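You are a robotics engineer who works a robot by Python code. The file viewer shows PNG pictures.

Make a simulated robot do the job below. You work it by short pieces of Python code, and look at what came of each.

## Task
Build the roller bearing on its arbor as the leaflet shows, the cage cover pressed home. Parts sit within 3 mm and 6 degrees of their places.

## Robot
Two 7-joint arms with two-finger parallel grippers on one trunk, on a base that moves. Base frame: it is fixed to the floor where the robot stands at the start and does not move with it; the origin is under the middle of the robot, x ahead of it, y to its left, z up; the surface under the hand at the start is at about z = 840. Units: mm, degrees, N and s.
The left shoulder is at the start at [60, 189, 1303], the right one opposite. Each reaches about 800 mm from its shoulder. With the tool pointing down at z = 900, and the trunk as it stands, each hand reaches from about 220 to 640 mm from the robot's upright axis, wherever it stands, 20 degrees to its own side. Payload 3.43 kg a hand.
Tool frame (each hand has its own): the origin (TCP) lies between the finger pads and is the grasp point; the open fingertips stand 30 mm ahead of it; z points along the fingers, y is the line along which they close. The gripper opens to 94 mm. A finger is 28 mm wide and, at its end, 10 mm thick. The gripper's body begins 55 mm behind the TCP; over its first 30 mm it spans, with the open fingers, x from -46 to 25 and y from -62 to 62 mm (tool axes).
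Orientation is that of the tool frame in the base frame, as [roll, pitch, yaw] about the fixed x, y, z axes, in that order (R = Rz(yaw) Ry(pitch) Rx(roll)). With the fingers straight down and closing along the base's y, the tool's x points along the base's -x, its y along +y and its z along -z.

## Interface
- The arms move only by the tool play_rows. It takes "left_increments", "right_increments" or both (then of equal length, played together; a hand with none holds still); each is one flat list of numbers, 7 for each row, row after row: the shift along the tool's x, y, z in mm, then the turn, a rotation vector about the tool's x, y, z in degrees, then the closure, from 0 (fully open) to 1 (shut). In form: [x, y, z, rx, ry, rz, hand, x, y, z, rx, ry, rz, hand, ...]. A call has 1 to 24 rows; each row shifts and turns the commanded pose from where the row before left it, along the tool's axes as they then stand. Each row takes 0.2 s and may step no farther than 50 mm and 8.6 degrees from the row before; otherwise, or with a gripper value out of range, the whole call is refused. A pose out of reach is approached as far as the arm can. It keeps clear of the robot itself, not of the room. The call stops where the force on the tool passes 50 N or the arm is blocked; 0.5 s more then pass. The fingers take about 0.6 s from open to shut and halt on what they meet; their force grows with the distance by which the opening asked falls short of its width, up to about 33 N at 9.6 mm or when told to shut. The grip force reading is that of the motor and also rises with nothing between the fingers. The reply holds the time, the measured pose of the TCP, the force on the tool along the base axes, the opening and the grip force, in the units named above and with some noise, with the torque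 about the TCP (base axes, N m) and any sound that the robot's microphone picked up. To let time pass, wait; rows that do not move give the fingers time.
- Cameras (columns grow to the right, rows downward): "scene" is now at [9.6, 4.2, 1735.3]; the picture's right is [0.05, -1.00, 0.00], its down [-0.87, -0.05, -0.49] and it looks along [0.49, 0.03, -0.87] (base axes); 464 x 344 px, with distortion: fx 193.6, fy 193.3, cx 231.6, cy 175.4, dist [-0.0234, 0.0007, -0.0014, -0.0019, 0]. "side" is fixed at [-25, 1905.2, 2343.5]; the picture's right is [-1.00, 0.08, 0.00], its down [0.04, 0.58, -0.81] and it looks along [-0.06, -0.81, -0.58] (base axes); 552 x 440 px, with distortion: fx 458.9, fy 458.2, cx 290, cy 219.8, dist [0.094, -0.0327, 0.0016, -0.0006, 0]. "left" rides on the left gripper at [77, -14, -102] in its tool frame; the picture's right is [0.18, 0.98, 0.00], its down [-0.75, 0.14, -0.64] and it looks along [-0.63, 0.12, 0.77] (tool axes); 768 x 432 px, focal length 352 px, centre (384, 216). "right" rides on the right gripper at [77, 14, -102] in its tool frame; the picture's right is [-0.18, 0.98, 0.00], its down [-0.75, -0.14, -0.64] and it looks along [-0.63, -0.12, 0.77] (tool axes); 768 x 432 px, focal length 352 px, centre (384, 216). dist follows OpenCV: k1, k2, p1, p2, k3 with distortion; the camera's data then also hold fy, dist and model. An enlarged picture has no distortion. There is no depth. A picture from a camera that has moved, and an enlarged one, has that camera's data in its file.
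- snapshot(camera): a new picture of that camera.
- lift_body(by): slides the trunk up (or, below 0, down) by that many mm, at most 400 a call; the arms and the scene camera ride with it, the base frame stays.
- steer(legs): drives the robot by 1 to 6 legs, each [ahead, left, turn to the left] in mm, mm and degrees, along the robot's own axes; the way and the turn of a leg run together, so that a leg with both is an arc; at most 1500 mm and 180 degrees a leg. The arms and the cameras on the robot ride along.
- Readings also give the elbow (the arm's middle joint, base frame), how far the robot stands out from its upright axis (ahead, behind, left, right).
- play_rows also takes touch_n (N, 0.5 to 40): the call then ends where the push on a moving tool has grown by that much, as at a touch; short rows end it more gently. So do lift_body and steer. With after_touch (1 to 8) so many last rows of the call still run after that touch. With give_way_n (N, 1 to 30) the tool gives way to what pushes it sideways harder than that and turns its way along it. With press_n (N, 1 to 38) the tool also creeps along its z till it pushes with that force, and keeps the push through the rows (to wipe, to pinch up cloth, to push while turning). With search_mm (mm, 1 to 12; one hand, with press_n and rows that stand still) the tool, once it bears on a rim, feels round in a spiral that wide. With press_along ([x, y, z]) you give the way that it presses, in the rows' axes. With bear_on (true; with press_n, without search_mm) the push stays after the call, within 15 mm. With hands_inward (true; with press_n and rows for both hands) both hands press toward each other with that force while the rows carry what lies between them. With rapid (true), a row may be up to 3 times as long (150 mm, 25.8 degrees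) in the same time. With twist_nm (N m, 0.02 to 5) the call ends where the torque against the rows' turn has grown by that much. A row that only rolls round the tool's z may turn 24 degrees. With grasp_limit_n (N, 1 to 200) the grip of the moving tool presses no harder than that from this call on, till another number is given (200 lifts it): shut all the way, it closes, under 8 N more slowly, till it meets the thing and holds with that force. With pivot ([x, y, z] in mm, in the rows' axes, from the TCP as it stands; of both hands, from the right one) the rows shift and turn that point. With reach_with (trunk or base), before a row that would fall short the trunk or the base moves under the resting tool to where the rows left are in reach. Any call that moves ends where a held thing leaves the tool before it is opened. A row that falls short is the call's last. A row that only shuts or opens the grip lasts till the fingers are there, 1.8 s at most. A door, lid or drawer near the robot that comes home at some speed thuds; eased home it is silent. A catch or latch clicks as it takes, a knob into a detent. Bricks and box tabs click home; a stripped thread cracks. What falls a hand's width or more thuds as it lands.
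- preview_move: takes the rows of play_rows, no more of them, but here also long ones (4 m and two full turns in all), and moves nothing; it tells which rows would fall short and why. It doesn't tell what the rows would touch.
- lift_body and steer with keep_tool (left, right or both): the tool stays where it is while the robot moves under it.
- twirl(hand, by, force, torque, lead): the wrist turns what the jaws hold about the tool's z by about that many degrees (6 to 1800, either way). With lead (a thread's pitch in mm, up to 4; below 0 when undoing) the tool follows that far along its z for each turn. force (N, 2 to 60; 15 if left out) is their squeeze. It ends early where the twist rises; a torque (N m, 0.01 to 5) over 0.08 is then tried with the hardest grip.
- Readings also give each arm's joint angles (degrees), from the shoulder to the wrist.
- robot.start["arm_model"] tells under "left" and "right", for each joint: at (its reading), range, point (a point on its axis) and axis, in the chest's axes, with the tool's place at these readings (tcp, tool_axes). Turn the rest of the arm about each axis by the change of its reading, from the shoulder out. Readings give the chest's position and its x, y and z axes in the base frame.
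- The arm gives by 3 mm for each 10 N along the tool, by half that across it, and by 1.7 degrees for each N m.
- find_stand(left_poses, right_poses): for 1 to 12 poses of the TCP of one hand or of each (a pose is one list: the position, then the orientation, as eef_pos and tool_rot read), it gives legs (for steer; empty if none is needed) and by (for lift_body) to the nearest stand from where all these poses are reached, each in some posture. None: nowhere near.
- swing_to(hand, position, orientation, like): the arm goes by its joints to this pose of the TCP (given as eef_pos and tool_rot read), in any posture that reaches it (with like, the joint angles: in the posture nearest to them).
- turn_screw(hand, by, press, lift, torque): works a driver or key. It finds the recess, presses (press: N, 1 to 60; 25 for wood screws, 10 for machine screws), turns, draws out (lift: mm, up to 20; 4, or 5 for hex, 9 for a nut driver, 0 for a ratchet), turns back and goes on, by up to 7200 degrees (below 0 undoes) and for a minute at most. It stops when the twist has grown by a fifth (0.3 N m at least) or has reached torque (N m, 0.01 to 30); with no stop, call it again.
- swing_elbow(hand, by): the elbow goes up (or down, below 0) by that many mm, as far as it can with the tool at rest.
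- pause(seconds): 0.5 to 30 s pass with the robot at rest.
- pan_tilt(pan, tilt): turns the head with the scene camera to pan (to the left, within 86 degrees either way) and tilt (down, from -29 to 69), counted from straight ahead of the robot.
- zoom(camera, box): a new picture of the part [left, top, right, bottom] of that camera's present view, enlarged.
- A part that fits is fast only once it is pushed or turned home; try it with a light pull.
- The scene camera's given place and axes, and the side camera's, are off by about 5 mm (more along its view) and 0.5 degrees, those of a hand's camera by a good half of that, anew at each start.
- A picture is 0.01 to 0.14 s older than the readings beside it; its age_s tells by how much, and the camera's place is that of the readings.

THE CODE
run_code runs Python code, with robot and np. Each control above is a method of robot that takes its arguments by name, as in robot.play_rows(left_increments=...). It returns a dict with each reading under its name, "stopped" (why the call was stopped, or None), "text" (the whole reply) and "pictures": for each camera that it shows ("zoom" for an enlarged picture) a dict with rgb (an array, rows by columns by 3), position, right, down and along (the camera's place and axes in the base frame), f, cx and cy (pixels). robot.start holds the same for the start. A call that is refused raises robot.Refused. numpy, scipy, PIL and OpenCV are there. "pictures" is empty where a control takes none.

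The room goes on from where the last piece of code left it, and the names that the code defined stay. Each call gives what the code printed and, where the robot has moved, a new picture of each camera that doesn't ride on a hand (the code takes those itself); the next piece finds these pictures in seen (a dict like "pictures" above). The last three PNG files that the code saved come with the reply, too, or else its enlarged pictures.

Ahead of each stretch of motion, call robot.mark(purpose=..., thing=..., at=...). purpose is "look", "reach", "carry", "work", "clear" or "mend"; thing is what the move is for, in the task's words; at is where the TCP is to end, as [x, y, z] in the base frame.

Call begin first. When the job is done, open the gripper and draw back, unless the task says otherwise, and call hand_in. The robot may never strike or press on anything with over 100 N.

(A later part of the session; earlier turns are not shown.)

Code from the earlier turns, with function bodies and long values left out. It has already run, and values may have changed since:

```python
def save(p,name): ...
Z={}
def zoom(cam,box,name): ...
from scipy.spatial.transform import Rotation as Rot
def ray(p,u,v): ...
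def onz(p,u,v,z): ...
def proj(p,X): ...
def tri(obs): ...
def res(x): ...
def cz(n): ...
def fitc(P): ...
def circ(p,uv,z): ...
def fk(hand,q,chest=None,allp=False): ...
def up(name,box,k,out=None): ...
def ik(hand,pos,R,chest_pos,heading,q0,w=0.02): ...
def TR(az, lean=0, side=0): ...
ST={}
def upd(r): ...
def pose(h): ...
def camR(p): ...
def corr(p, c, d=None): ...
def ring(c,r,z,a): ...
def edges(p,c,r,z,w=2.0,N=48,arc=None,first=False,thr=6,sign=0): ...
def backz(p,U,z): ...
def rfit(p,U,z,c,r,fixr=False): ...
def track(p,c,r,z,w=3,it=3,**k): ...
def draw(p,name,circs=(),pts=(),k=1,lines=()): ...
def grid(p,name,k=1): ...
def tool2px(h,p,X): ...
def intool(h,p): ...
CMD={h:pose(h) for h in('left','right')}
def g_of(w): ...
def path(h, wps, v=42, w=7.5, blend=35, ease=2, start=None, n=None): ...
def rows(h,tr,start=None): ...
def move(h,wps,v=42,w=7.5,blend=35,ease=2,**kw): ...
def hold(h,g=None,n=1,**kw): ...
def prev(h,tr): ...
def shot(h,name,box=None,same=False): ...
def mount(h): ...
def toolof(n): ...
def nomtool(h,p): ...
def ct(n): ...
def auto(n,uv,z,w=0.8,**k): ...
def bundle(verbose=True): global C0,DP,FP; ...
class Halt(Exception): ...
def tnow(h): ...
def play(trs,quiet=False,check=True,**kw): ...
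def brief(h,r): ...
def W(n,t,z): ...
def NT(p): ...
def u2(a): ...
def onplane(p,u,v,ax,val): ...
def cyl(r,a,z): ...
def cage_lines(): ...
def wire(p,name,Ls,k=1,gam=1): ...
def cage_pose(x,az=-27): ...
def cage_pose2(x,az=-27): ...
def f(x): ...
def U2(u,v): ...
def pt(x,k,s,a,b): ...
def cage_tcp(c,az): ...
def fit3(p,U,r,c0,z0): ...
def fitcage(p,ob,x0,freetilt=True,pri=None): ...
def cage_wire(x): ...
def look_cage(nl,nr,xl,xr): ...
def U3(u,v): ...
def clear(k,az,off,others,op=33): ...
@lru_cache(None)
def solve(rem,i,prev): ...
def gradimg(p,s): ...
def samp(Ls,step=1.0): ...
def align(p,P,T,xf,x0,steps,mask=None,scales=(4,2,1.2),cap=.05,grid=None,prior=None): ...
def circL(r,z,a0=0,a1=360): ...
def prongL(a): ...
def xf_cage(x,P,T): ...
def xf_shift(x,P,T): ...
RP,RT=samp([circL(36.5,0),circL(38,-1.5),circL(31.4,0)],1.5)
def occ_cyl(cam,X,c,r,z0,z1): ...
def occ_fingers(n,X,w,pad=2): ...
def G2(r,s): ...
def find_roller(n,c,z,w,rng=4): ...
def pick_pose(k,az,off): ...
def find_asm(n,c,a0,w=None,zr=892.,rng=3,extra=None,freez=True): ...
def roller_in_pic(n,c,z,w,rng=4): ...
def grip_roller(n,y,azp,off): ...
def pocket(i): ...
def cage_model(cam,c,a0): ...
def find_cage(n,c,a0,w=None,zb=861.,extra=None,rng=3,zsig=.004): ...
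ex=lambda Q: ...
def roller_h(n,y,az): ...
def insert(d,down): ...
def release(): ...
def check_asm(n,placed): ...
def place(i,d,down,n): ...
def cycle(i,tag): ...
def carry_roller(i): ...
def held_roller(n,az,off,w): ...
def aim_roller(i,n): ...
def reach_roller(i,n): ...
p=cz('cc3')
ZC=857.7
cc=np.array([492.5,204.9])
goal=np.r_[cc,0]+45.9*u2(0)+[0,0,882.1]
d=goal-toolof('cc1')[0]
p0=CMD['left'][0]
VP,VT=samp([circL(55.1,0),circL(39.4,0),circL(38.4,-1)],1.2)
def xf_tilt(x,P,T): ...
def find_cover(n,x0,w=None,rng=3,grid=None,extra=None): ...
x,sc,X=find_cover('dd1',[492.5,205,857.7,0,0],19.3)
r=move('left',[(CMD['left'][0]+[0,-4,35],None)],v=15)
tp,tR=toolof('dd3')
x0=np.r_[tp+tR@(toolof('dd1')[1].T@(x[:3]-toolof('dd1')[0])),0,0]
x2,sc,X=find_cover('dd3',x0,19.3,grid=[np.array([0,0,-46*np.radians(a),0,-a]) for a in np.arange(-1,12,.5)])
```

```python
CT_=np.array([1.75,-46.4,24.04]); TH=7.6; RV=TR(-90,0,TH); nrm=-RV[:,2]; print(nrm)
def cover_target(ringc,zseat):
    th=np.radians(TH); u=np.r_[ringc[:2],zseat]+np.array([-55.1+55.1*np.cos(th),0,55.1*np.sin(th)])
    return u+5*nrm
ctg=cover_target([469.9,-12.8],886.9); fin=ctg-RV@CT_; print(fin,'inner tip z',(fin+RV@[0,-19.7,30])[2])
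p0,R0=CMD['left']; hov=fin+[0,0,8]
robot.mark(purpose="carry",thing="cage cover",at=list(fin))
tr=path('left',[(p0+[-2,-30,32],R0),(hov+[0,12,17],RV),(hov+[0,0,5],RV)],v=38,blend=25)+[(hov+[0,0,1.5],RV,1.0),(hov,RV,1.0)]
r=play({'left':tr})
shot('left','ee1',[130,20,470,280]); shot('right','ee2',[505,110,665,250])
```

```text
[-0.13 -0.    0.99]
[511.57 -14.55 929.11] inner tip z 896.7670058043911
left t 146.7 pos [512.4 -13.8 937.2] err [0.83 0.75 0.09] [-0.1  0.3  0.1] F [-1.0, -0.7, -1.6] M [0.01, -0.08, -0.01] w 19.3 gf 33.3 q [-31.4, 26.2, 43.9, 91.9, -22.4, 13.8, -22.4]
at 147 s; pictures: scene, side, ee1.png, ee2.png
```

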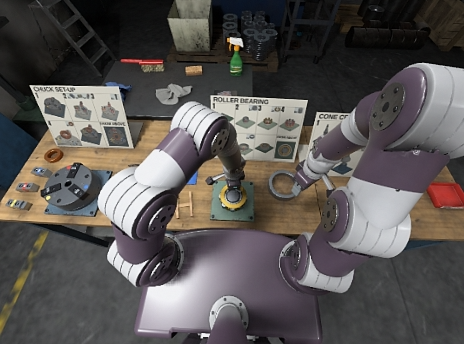

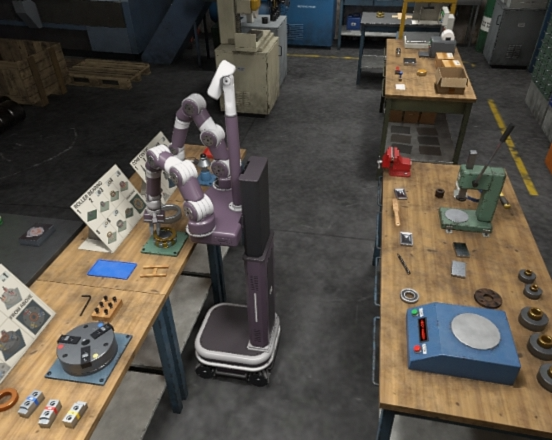

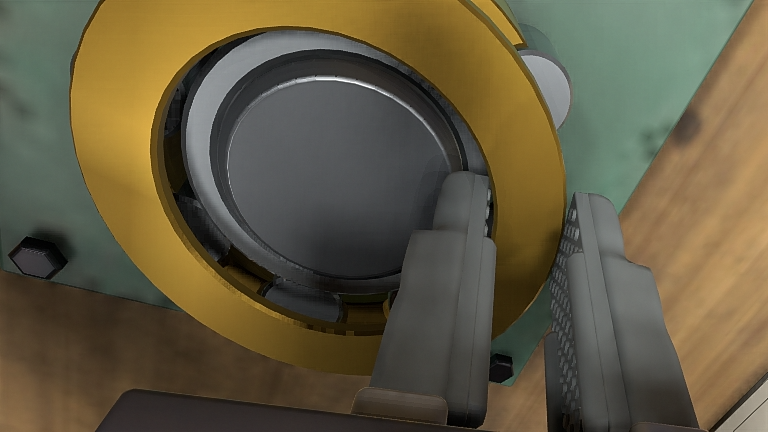

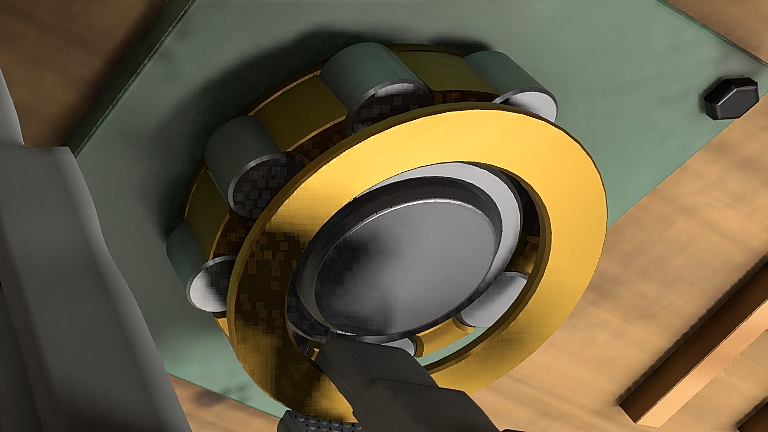

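```python
def occ_cover(cam,X,x):
    R=Rot.from_rotvec(np.radians([x[3],x[4],0])).as_matrix(); Xl=(X-x[:3])@R; c=(cam-x[:3])@R; hid=np.zeros(len(X),bool)
    for z in (0,-2.5,-5):
        s=(z-Xl[:,2])/(c[2]-Xl[:,2]); Q=Xl+(c-Xl)*s[:,None]; rr=np.linalg.norm(Q[:,:2],axis=1); hid|=(s>0)&(rr>37.8)&(rr<56.8)
    return hid
AP,AT=samp([circL(26.25,0)],1.0)
def cover_vs_ring(n,th):
    tp,tR=toolof(n); p=cz(n); cam=np.array(p['position']); w=ST['left_width']
    x,sc,X=find_cover(n,np.r_[tp+tR@CT_,0,-th],w,rng=.8)
    m=lambda Q,u:~occ_cover(cam,Q,x)&~occ_fingers(n,Q,w,1)&~occ_cyl(cam,Q,[470,-13],28.5,892,898)
    y,sc1,Y=align(p,RP,RT,xf_shift,[470,-13,892],[1,1,1],mask=m,grid=[np.r_[d_,dz] for d_ in G2(3,.75) for dz in(-1.5,0,1.5)],scales=(3,1.5),prior=lambda x:.001*(x[2]-892)**2)
    m2=lambda Q,u:~occ_cover(cam,Q,x)&~occ_fingers(n,Q,w,1)
    a,sc2,A_=align(p,AP,AT,xf_shift,[y[0],y[1],y[2]+6.5],[1,1,1],mask=m2,grid=[np.r_[d_,0] for d_ in G2(2,.5)],scales=(2,1.2),prior=lambda q:.001*(q[2]-y[2]-6.5)**2)
    q=dict(Z[n]); q['rgb']=255*(q['rgb']/255.)**.7; draw(q,n+'.png',pts=proj(p,np.vstack([X,Y,A_])),k=2)
    print('cover',x,round(sc,2),tR.T@(x[:3]-tp),'ring',y,round(sc1,2),len(Y),'arbor',a,round(sc2,2),'tcp',tp)
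    return x,y,a
x,y,a=cover_vs_ring('ee1',TH); print('shift',cover_target(y,y[2]-5.1)-x[:3])
```

```text
cover [467.21 -13.33 908.22   0.21  -7.44] 0.75 [  2.01 -45.98  23.44] ring [469.17 -13.22 893.3 ] 0.76 192 arbor [469.5  -11.21 901.02] 0.79 tcp [509.88 -15.22 937.25]
shift [ 0.82  0.1  -7.78]
at 147 s; pictures: ee1.png
```

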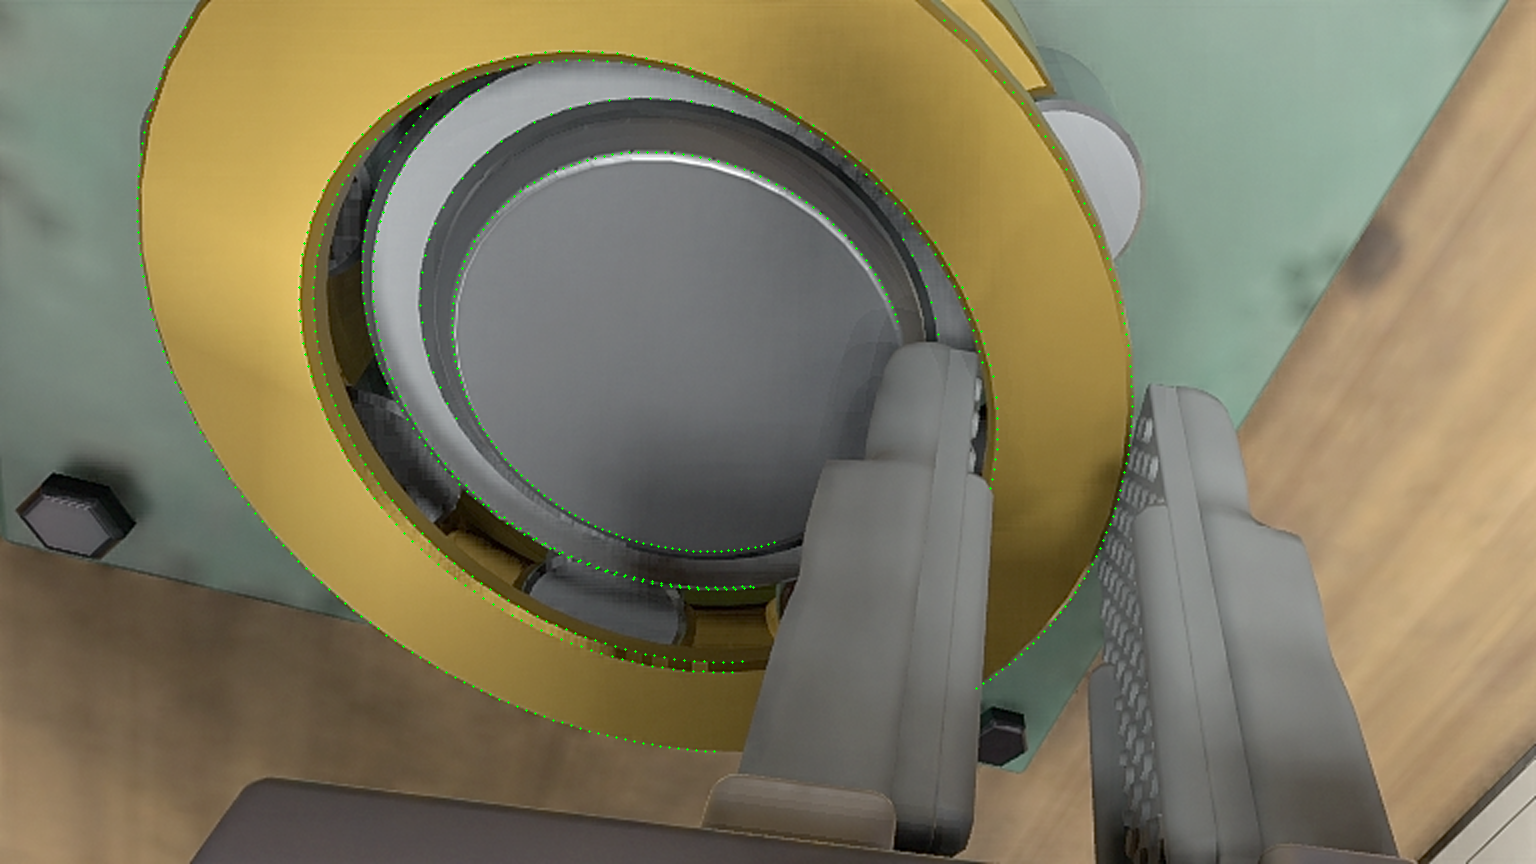

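```python
tp,tR=toolof('ee1'); CTm=tR.T@(x[:3]-tp)
TH=8.6; RV2=TR(-90,0,TH+0.15); nrm=-TR(-90,0,TH)[:,2]
tcp_goal=cover_target(y,y[2]-5.1)-(RV2@RV.T@tR)@CTm; d=tcp_goal-tp+[-0.2,0,0]; print(d)
p0=CMD['left'][0]
r=move('left',[(p0+[d[0],d[1],-1.0],RV2),(p0+d,RV2)],v=2.5,ease=0,blend=.5,touch_n=4)
shot('left','ee3',[130,20,470,280]); x,y,a=cover_vs_ring('ee3',TH); print('shift',cover_target(y,y[2]-5.1)-x[:3]); shot('right','ee4',[505,110,665,250])
```

```text
[-0.19  0.1  -5.99]
left t 147.6 pos [511.  -13.3 931.3] err [-0.38  1.15  0.18] [0.3  0.45 0.1 ] F [-0.3, -0.8, -0.6] M [0.04, -0.01, 0.0] w 19.2 gf 32.6 q [-32.1, 25.4, 47.0, 89.7, -27.5, 13.7, -16.8]
cover [469.25 -11.74 900.88   0.66  -8.46] 0.77 [  1.99 -45.99  23.37] ring [471.04 -12.1  892.09] 0.87 207 arbor [471.57  -9.92 899.94] 0.77 tcp [511.38 -13.79 930.66]
shift [ 0.41 -0.37 -0.71]
at 148 s; pictures: scene, side, ee3.png, ee4.png
```

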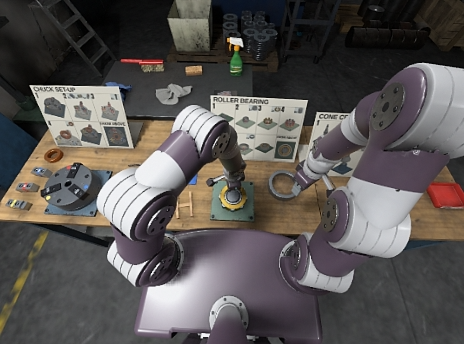

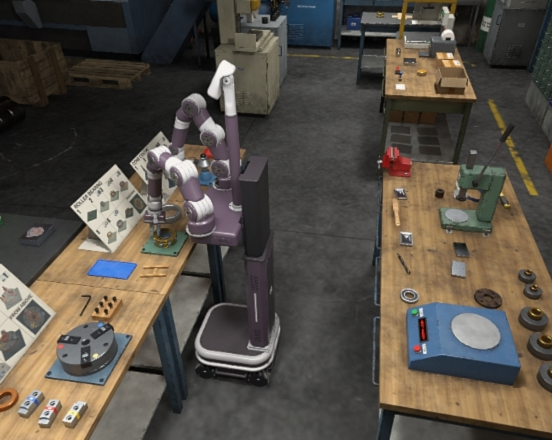

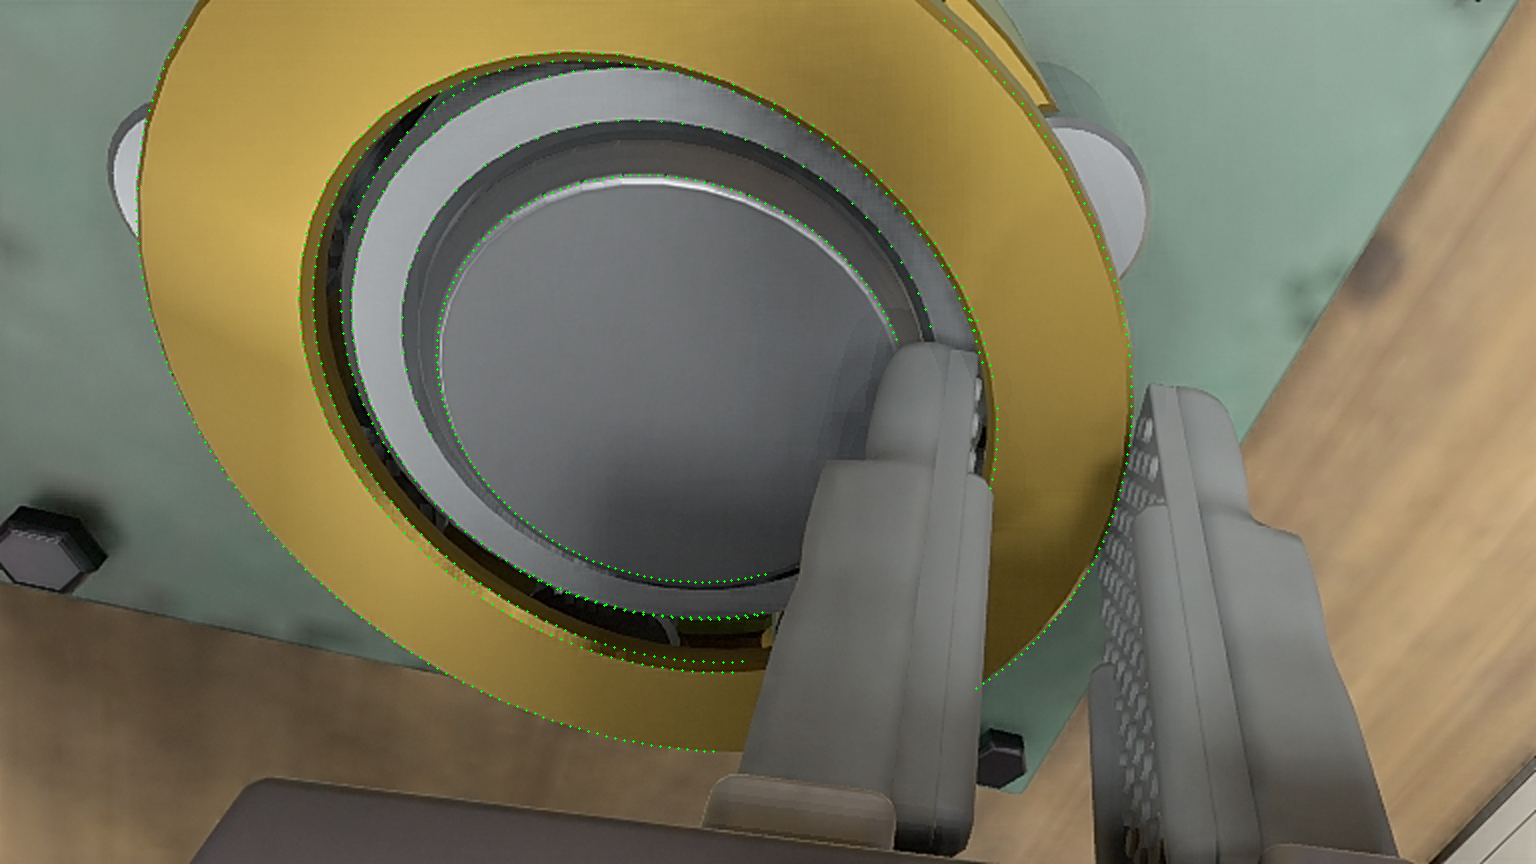

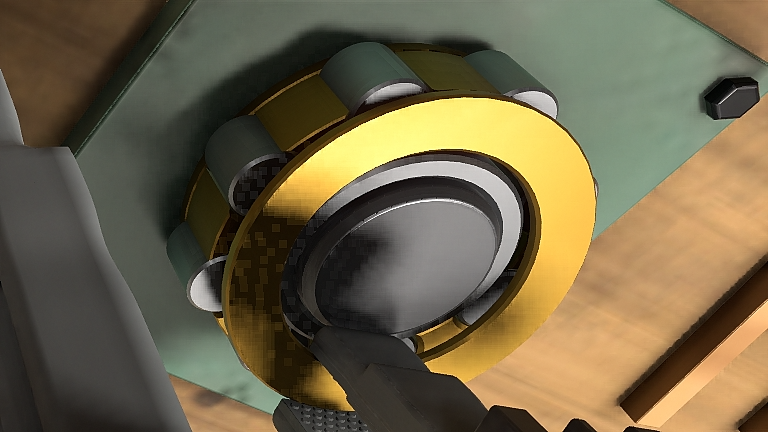

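```python
p0=CMD['left'][0].copy()
robot.mark(purpose="clear",thing="cage cover",at=list(p0+[2,0,14]))
gg=g_of(24)
r=play({'left':[(p0+[0.3,-0.35,0],RV2,1.0),(p0+[0.4,-0.35,0],RV2,gg),(p0+[1.6,-0.35,0.3],RV2,gg),(p0+[1.8,-0.35,0.5],RV2,gg)]})
shot('left','ff1',[130,20,470,280]); shot('right','ff2',[505,110,665,250])
```

```text
left t 149.0 pos [512.3 -14.  932. ] err [-0.88  0.8   0.38] [0.2  0.05 0.2 ] F [0.2, 0.8, -0.1] M [0.01, 0.02, 0.01] w 24.1 gf 0.0 q [-32.0, 25.1, 47.7, 89.2, -28.6, 13.7, -15.7]
at 149 s; pictures: scene, side, ff1.png, ff2.png
```

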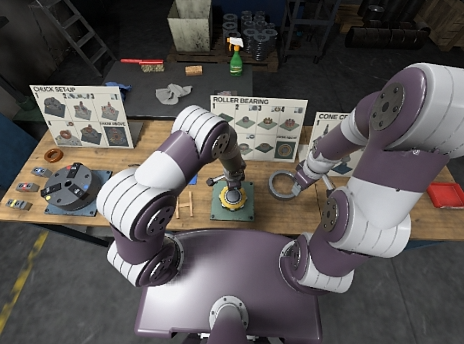

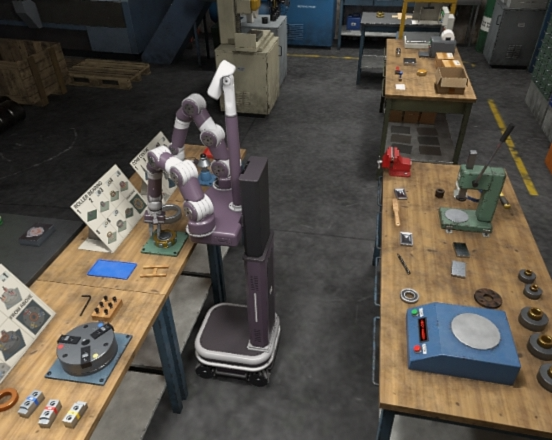

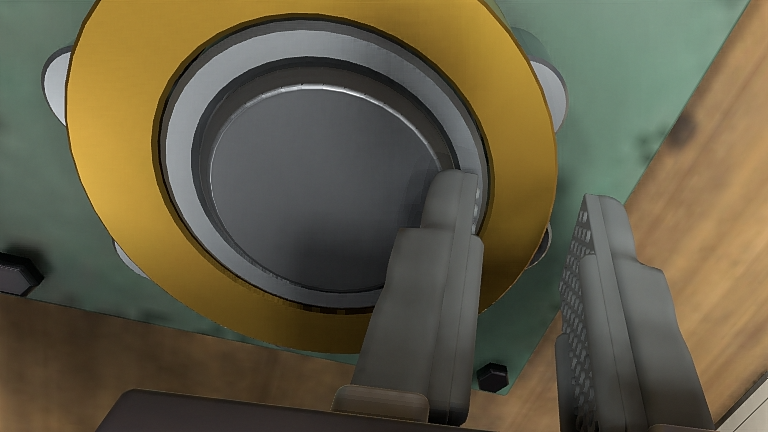

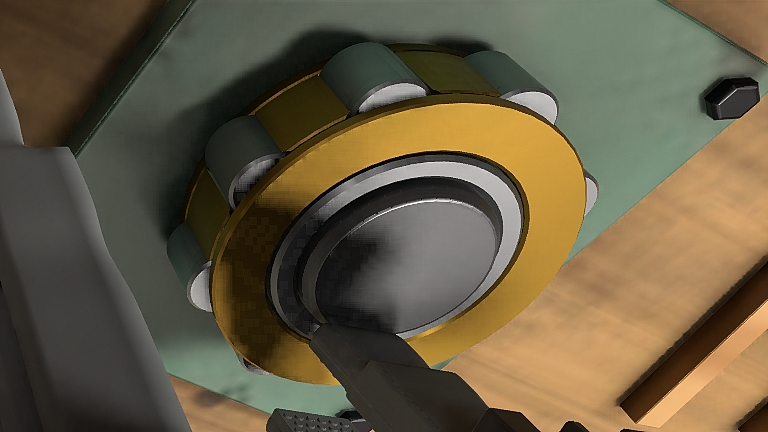

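```python
def cover_state(n,w=None,c0=(470,-12.5),occ=None):
    p=cz(n); cam=np.array(p['position'])
    fm=(lambda Q:~occ_fingers(n,Q,w,1)) if w is not None else (lambda Q:np.ones(len(Q),bool))
    m=lambda Q,u:fm(Q)&~occ_cyl(cam,Q,c0,28.5,892,899)
    P,T=samp([circL(36.5,0),circL(31.4,0)],1.2)
    y,sc1,Y=align(p,P,T,xf_shift,[*c0,892],[1,1,1],mask=m,grid=[np.r_[d_,dz] for d_ in G2(3,.75) for dz in(-1.5,0,1.5)],scales=(2,1.2),prior=lambda x:.001*(x[2]-892)**2)
    P,T=samp([circL(55.1,0),circL(39.4,0)],1.2)
    x,sc,X=align(p,P,T,xf_tilt,[*y,0,0],[.5,.5,1,.5,.5],mask=m,grid=[np.r_[d_,dz,0,0] for d_ in G2(.5,.5) for dz in np.arange(-1,3.1,.5)],scales=(1.5,1.0))
    print(n,'ring',y,round(sc1,2),'cover rel',x[:3]-y,'tilt',x[3:],round(sc,2)); draw(p,n+'.png',pts=proj(p,np.vstack([X,Y])),k=2); return x,y
cover_state('ff1',24); shot('right','ff3',[522,120,640,232]); cover_state('ff3')
shot('right','ff4',[528,135,600,190])
```

```text
ff1 ring [470.81 -14.17 892.91] 0.85 cover rel [0.31 0.56 0.5 ] tilt [0.54 0.21] 0.79
ff3 ring [469.34 -12.92 892.84] 0.76 cover rel [-1.02 -1.79  0.91] tilt [0.01 0.2 ] 0.73
at 149 s; pictures: ff1.png, ff3.png, ff4.png
```

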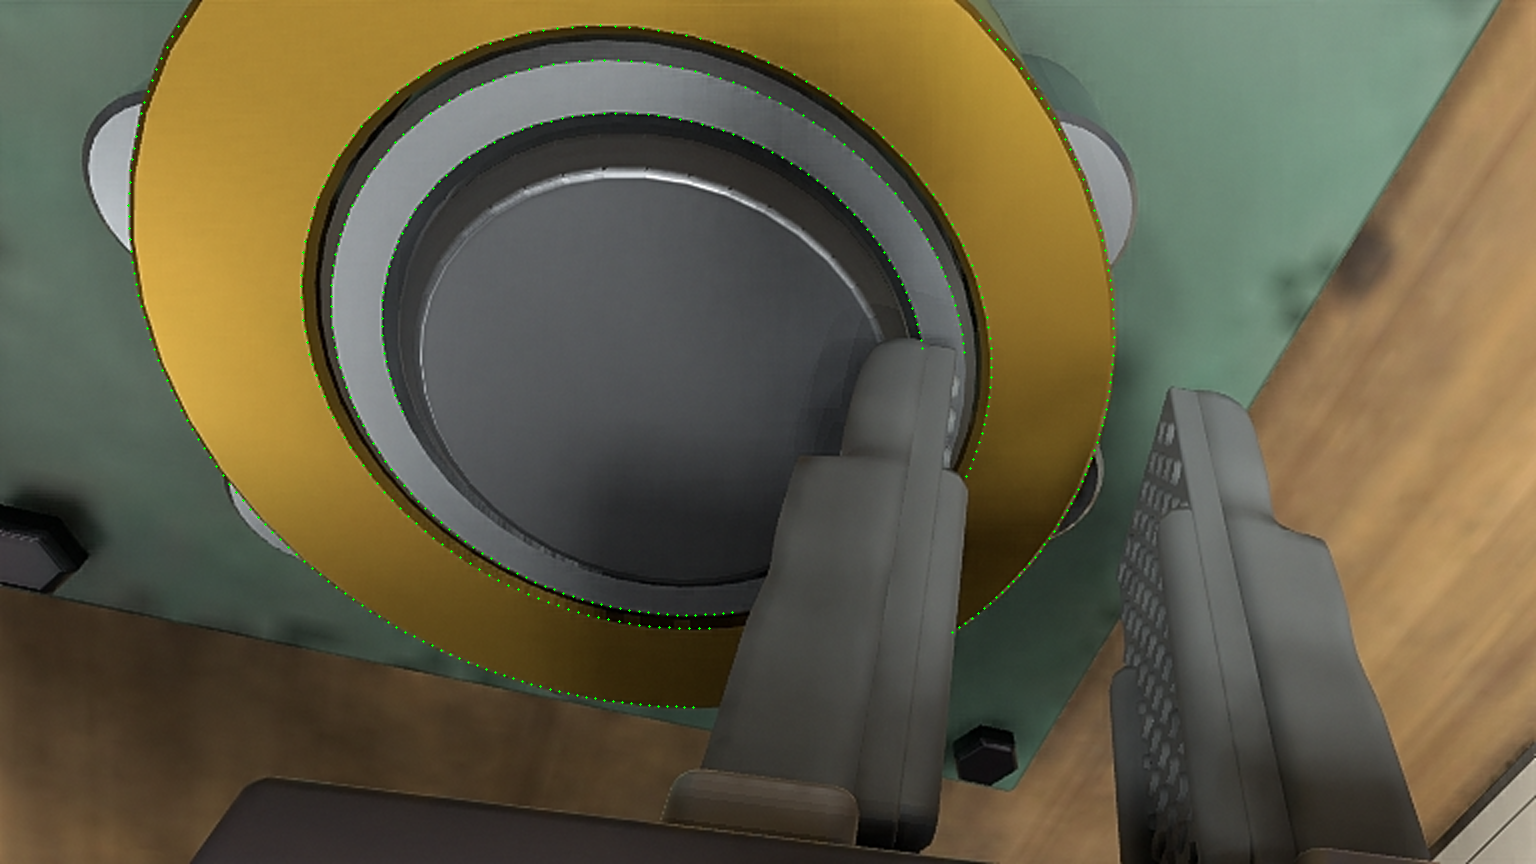

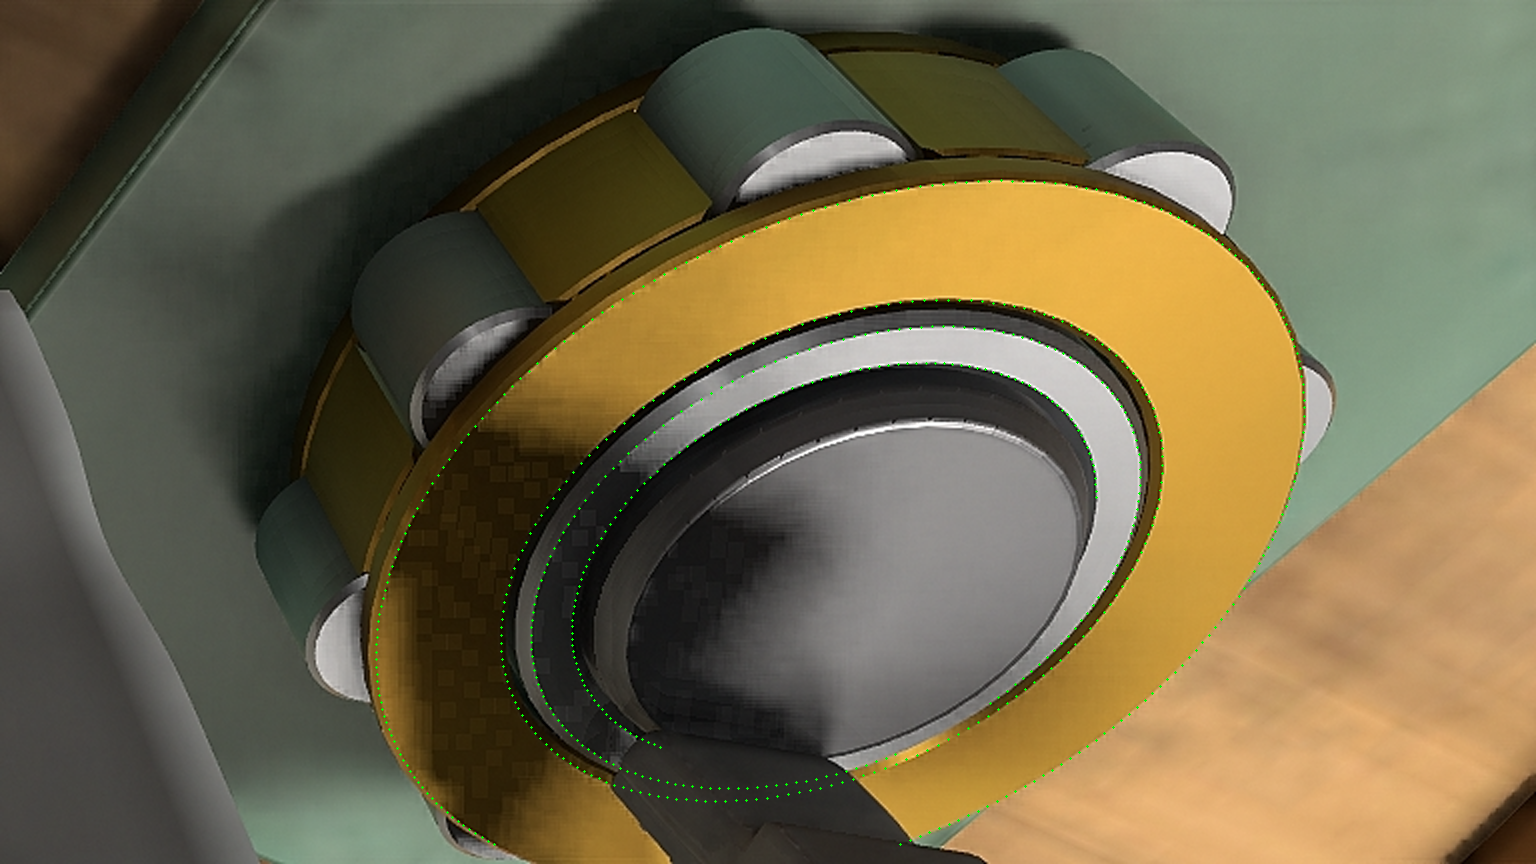

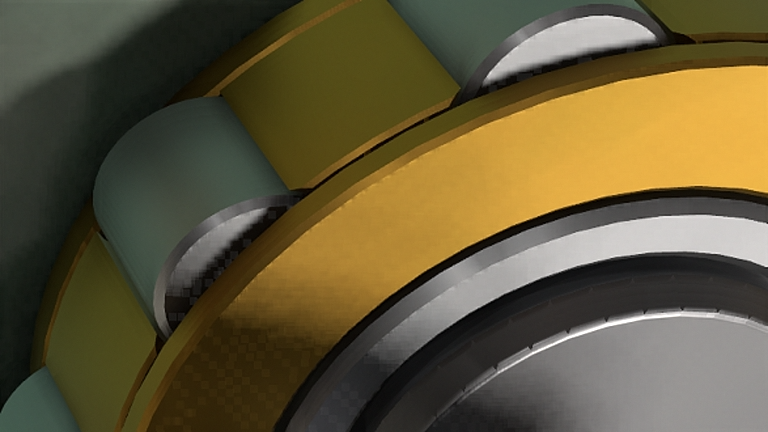

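```python
RP_=TR(-83); pc=np.array([470.2,-13.2,0]); p0,R0=CMD['left']
robot.mark(purpose="work",thing="cage cover",at=list(pc+[0,0,921]))
tr=path('left',[(p0+[-2,0,11],R0,g_of(28)),(pc+[2,0,940],RP_,g_of(84)),(pc+[0,0,925.5],RP_,g_of(84))],v=14,blend=7)
r=play({'left':tr})
shot('left','gg1',[150,0,620,264]); x,y=cover_state('gg1',84); tp,tR=toolof('gg1'); print('cover in tool',tR.T@(x[:3]-tp))
```

```text
left t 150.6 pos [470.4 -10.5 925.4] err [ 0.2  2.7 -0.1] [ 0.02 -0.2   0.1 ] F [-0.3, 0.1, 0.2] M [0.03, -0.02, 0.02] w 84.1 gf 0.2 q [-33.3, 29.2, 40.3, 96.9, -0.7, 13.6, -34.5]
gg1 ring [470.87 -13.91 891.84] 0.84 cover rel [-0.09  0.08 -0.42] tilt [ 0.06 -0.2 ] 0.76
cover in tool [-0.37  1.16 32.46]
at 151 s; pictures: scene, side, gg1.png
```

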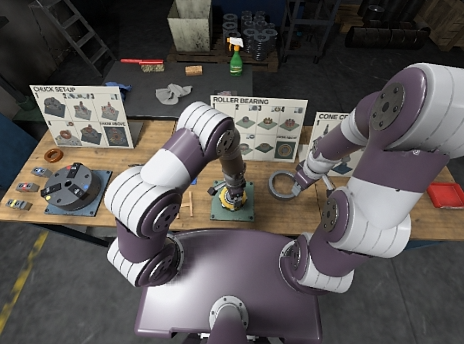

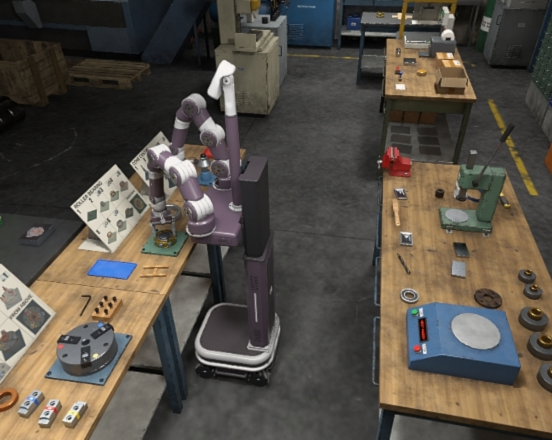

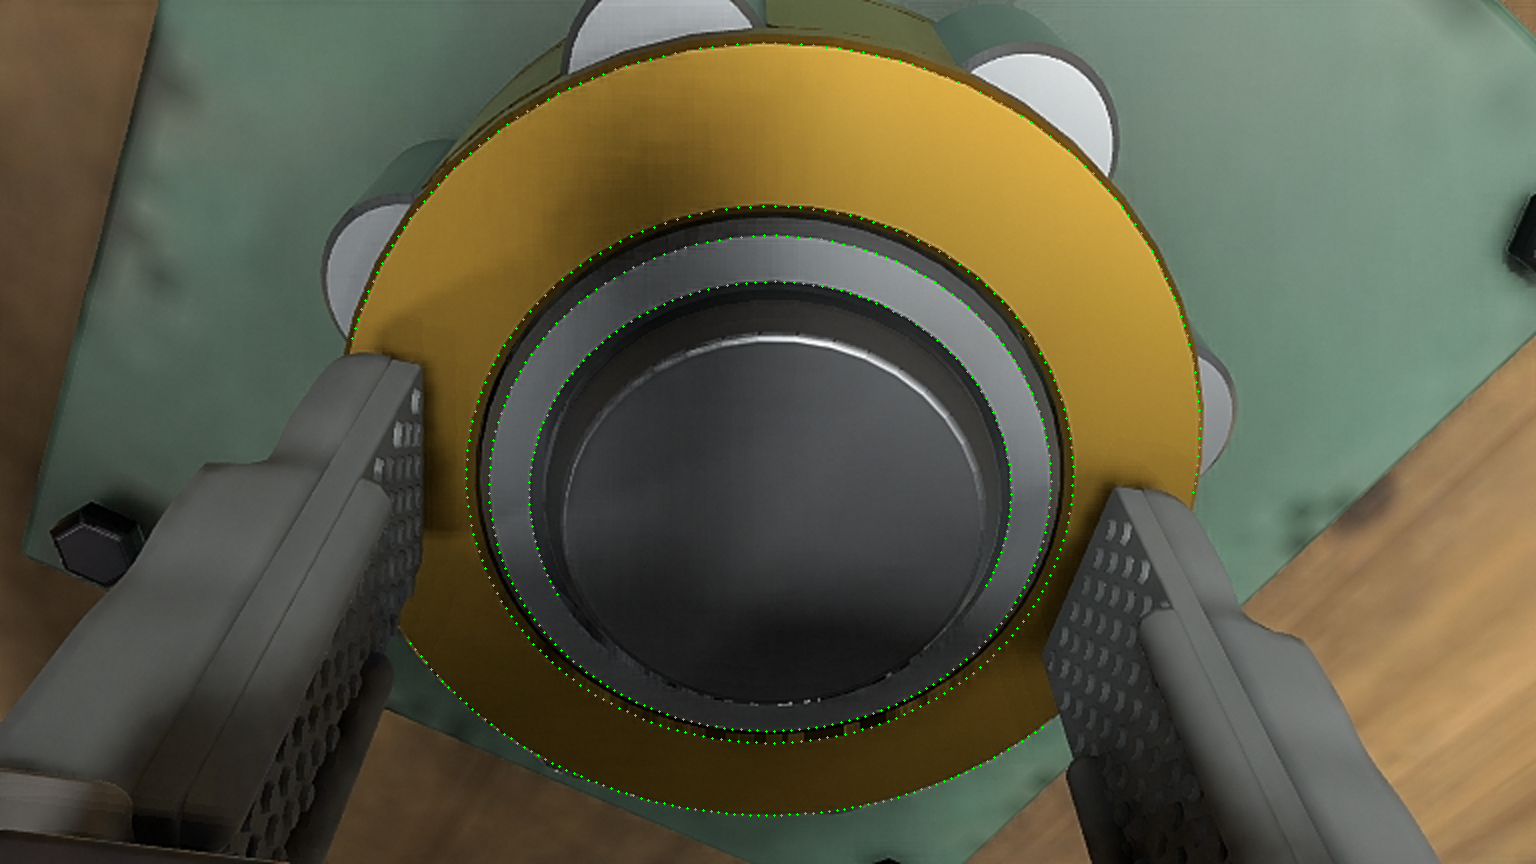

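```python
r=hold('left',n=9,press_n=35); print(r['text'])
shot('left','gg2',[150,0,620,264]); cover_state('gg2',84); shot('right','gg3',[528,135,600,190])
```

```text
left t 152.6 pos [470.  -12.2 922. ] err [-0.2  1.  -3.5] [-0.09 -0.11  0.  ] F [-0.3, 4.9, 36.1] M [0.15, 0.28, -0.03] w 84.1 gf 0.1 q [-33.1, 30.3, 40.2, 95.8, 0.1, 13.7, -35.5]
    ['left_mean force: [-0.36, 2.53, 28.09]', 'right_mean force: [-0.01, -0.06, 0.01]', 'heard: snap']
clock: 152.6
left_eef_pos: [470.0, -12.2, 922.0]
left_tool_rot: [179.9, 0.1, 97.0]
left_wrist_force: [-0.3, 4.9, 36.1]
left_mean force: [-0.36, 2.53, 28.09]
left_ft_torque: [0.15, 0.28, -0.03]
left_width: 84.1
left_finger_force: 0.1
left_joint angles: [-33.1, 30.3, 40.2, 95.8, 0.1, 13.7, -35.5]
left_elbow: [404.5, 60.4, 1381.8]
right_eef_pos: [381.7, -232.3, 1074.6]
right_tool_rot: [-179.6, 0.2, -158.4]
right_wrist_force: [0.4, -0.4, 0.4]
right_mean force: [-0.01, -0.06, 0.01]
right_ft_torque: [0.02, 0.02, 0.01]
right_width: 35.7
right_finger_force: 0.1
right_joint angles: [9.2, 15.7, 1.4, 141.0, -0.2, 21.6, -45.1]
right_elbow: [261.4, -176.2, 1518.3]
left joints allow a turn about the tool's z of: [130.0, -200.0]
trunk travel left (down, up): [-796.0, 194.0]
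robot x, y, heading: [136.2, 65.2, -14.5]
stands out: [401.0, 251.0, 279.0, 284.0]
chest position: [135.6, 70.3, 1224.3]
chest axes: [[0.9683, -0.2499, 0.0011], [0.2499, 0.9683, 0.0], [-0.001, 0.0003, 1.0]]
head pan, tilt: [3.0, 60.6]
heard: snap
stops so far: 1, the hardest at 72 N
gg2 ring [470.48 -12.83 891.54] 0.84 cover rel [-0.5  -0.15 -0.3 ] tilt [ 0.03 -0.12] 0.75
at 153 s; pictures: scene, side, gg2.png, gg3.png
```

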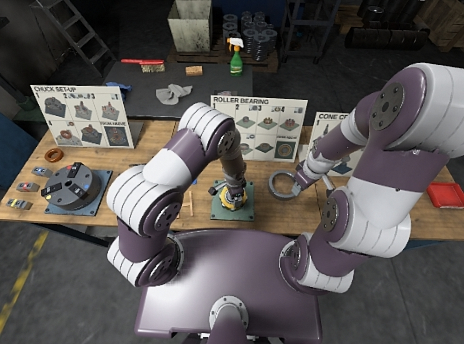

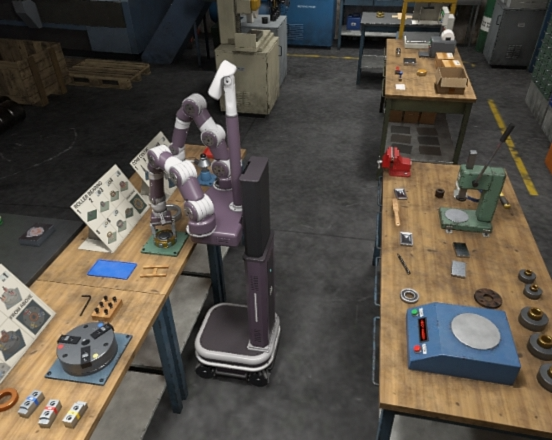

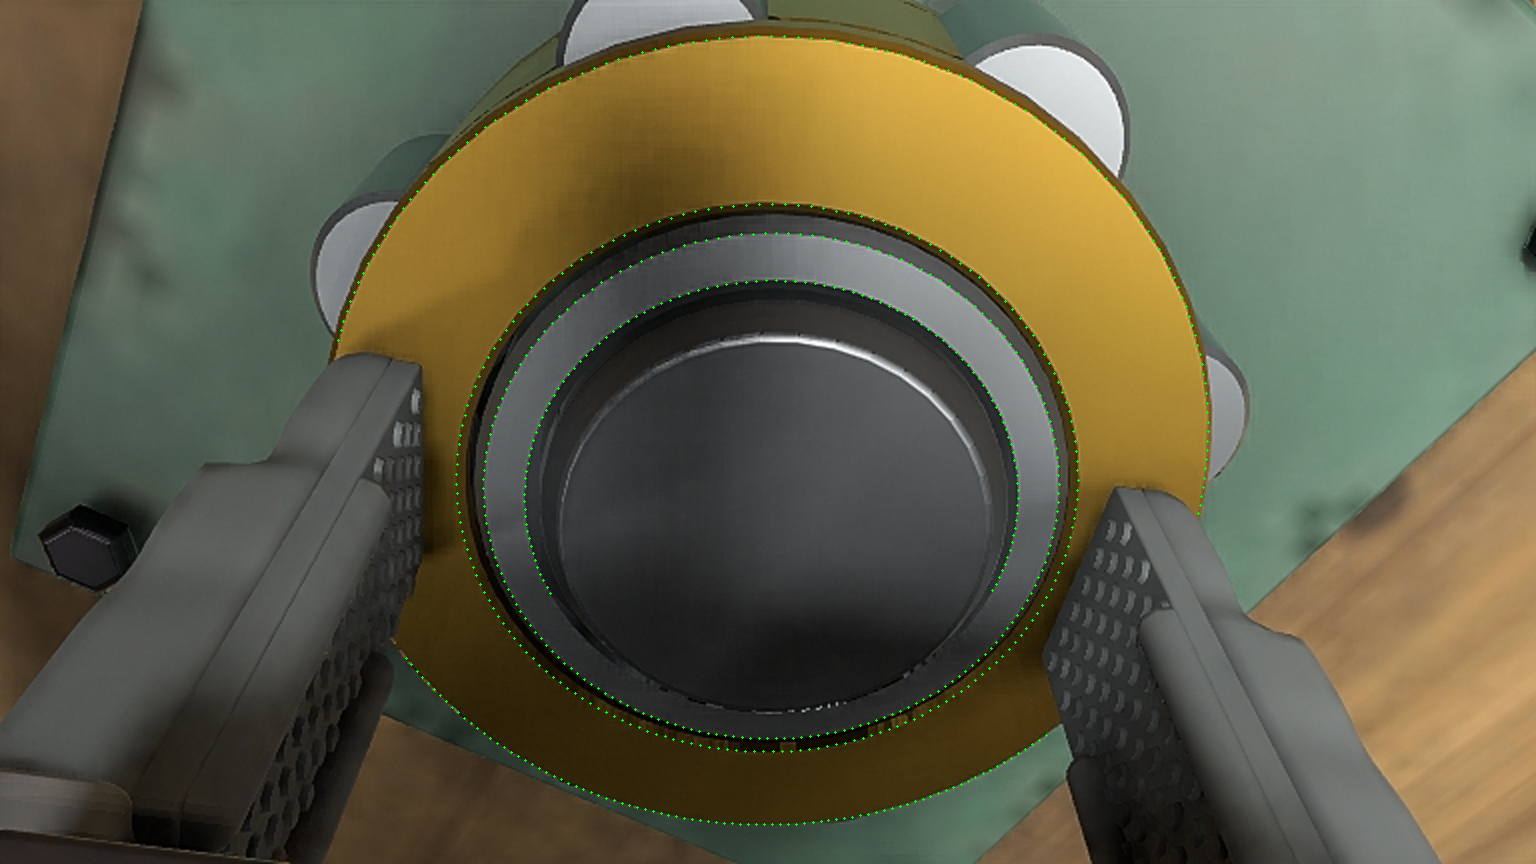

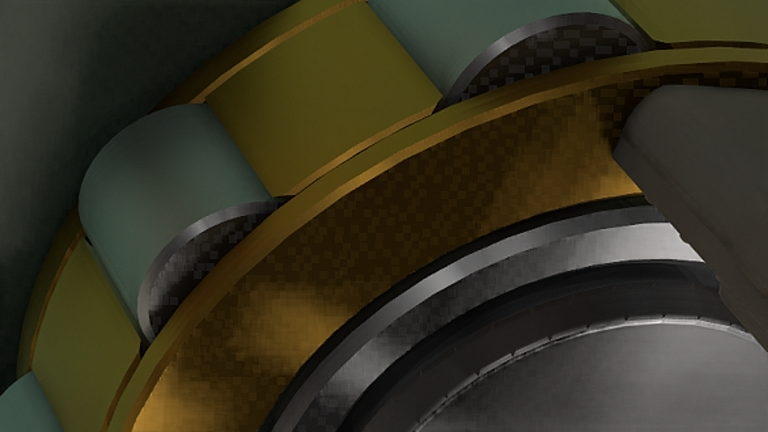

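```python
shot('right','hh1',[255,60,425,225]); p=cz('hh1')
wire(p,'hh1.png',[],gam=.7,k=2)
for z in (877,879,881):
    a=auto('c2',[(178,200),(330,75),(480,120),(571,270),(500,388),(200,295),(220,110)],z,w=.8,sign=-1); b=auto('c2',[(216,215),(345,111),(450,142),(534,265),(480,360),(260,135)],z,w=.8,sign=1)
    print(z,a[0],2*a[1],b[0],2*b[1])
```

```text
877 [ 488.71 -257.15] 142.1231279222793 [ 487.64 -256.37] 113.95130074478503
879 [ 487.63 -256.23] 141.45903374092825 [ 486.58 -255.48] 113.35922202164278
881 [ 486.54 -255.32] 140.78511801615076 [ 485.48 -254.57] 112.82226585429461
at 153 s; pictures: hh1.png
```

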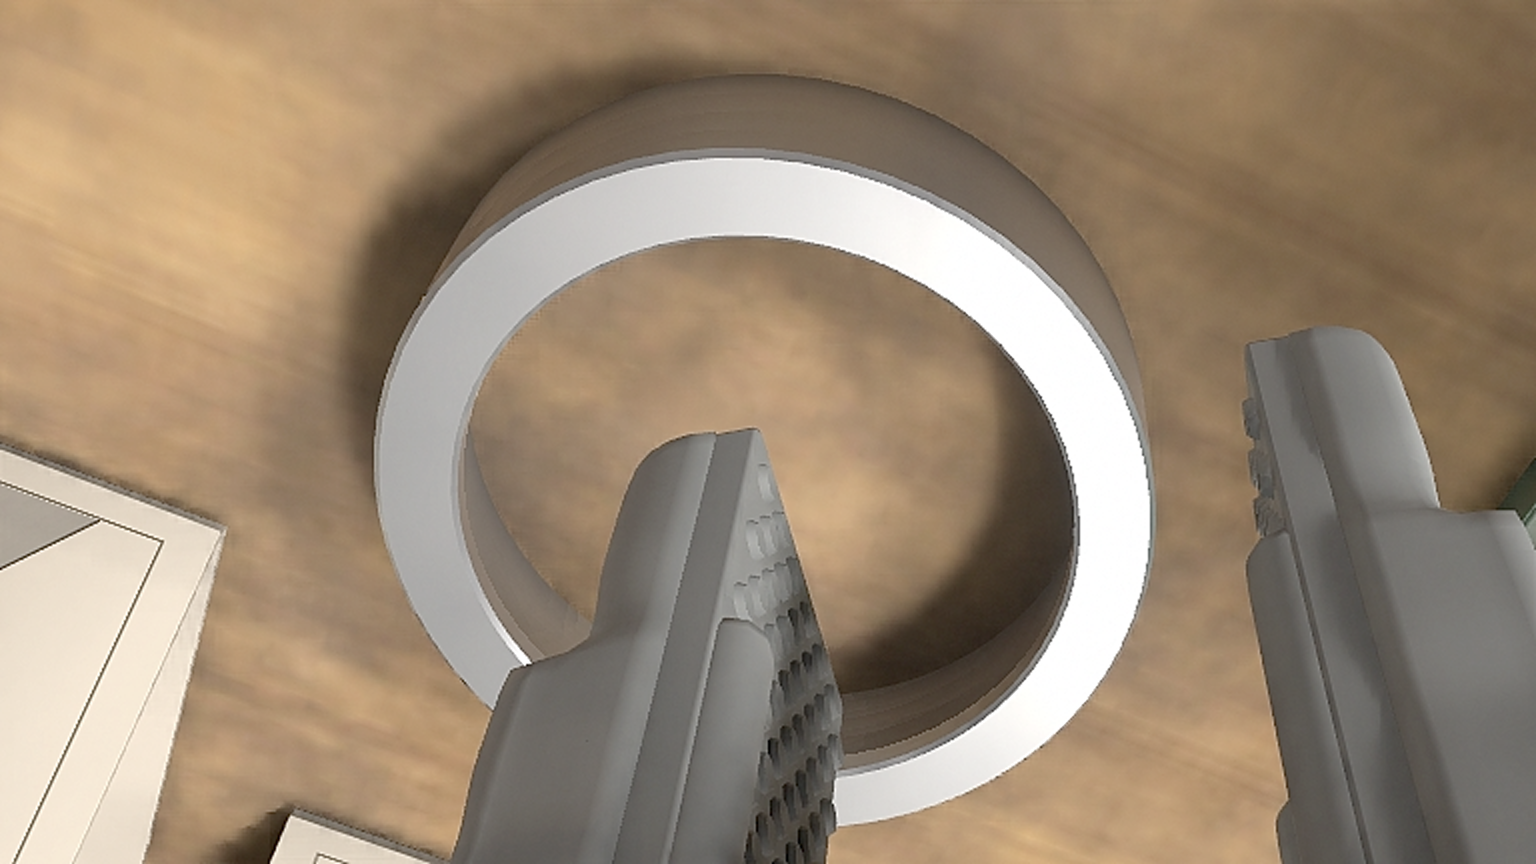

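```python
def V(u,v): return ((u+.5)/2-.5,(v+.5)/2-.5)
for z in (877,879,881):
    a=auto('hh1',[V(379,460),V(470,250),V(740,157),V(1000,235),V(1148,520),V(1060,735),V(850,825),V(420,620)],z,w=.8,sign=-1); b=auto('hh1',[V(452,480),V(530,315),V(740,237),V(960,310),V(1079,530),V(1010,700),V(850,775)],z,w=.6,sign=1)
    print(z,a[0],2*a[1],b[0],2*b[1])
oc=a[0]
# poses for the two-hand grip
def two(c,az,ztip,rad=63.4,leanL=0,leanR=0):
    out={}
    for h,s,ln in(('left',1,leanL),('right',-1,leanR)):
        R=TR(az,ln); out[h]=(np.r_[c[:2],ztip]+s*rad*u2(az+90)-30*R[:,2],R)
    return out
CMD['left']=(np.array([470.2,-12.8,922.2]),RP_)
def long_prev(seq):
    a={h+'_increments':rows(h,[(s[h][0],s[h][1],g_of(30)) for s in seq]) for h in('left','right')}
    return robot.preview_move(**a)['text']
OC=np.array([487.5,-256])
up_={'left':(CMD['left'][0]+[0,0,35],RP_),'right':CMD['right']}
for az in (-44,-35,-25):
    print(az,long_prev([up_,two(OC,az,920),two(OC,az,871),two(OC,az,950),two(np.array([470,-13]),-14.5,950),two(np.array([470,-13]),-14.5,893)]))
```

```text
877 [ 489.85 -258.35] 142.4831434385985 [ 489.84 -258.36] 116.52305281026958
879 [ 488.62 -258.29] 141.5342819835403 [ 488.6 -258.3] 115.74053289586631
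881 [ 487.37 -258.23] 140.5901538604219 [ 487.37 -258.24] 114.98058895579886
-44 every row is in reach
-35 every row is in reach
-25 every row is in reach
at 153 s; pictures: scene, side
```

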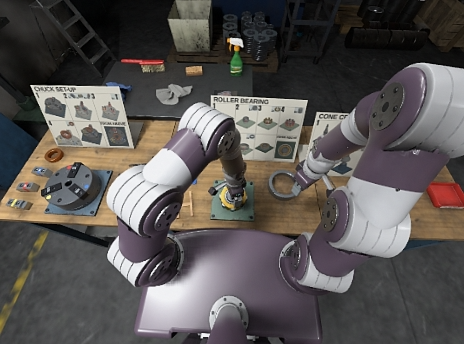

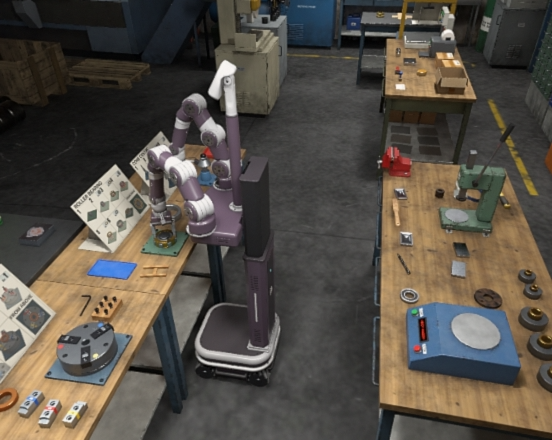

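```python
for rad in (60,56,52,45,30):
    print(rad,long_prev([up_,two(OC,-42,920),two(OC,-42,871,rad)])[:260])
    print('  ',long_prev([up_,{'left':two(np.array([470,-13]),-14.5,930)['left'],'right':CMD['right']},two(np.array([470,-13]),-14.5,893,rad)])[:260])
shot('side','ii1',[140,150,200,250])
```

```text
60 every row is in reach
   every row is in reach
56 every row is in reach
   every row is in reach
52 every row is in reach
   every row is in reach
45 every row is in reach
   every row is in reach
30 left hand would fall short: row 3 (row 3: the arm would meet the other arm; short by 16.0 mm and 0.0 degrees; another posture of the arm reaches the last pose; with reach_with the robot looks for a place from which the rows are in reach)
right hand would fall 
   right hand would fall short: row 3 (row 3: the arm would meet the other arm; short by 17.0 mm and 2.0 degrees; no clear posture reaches the last pose from here; it does with the base 71.0 mm ahead and 71.0 to the left; it does with the tool turned by [26.0, 15
at 153 s; pictures: scene, side, ii1.png
```

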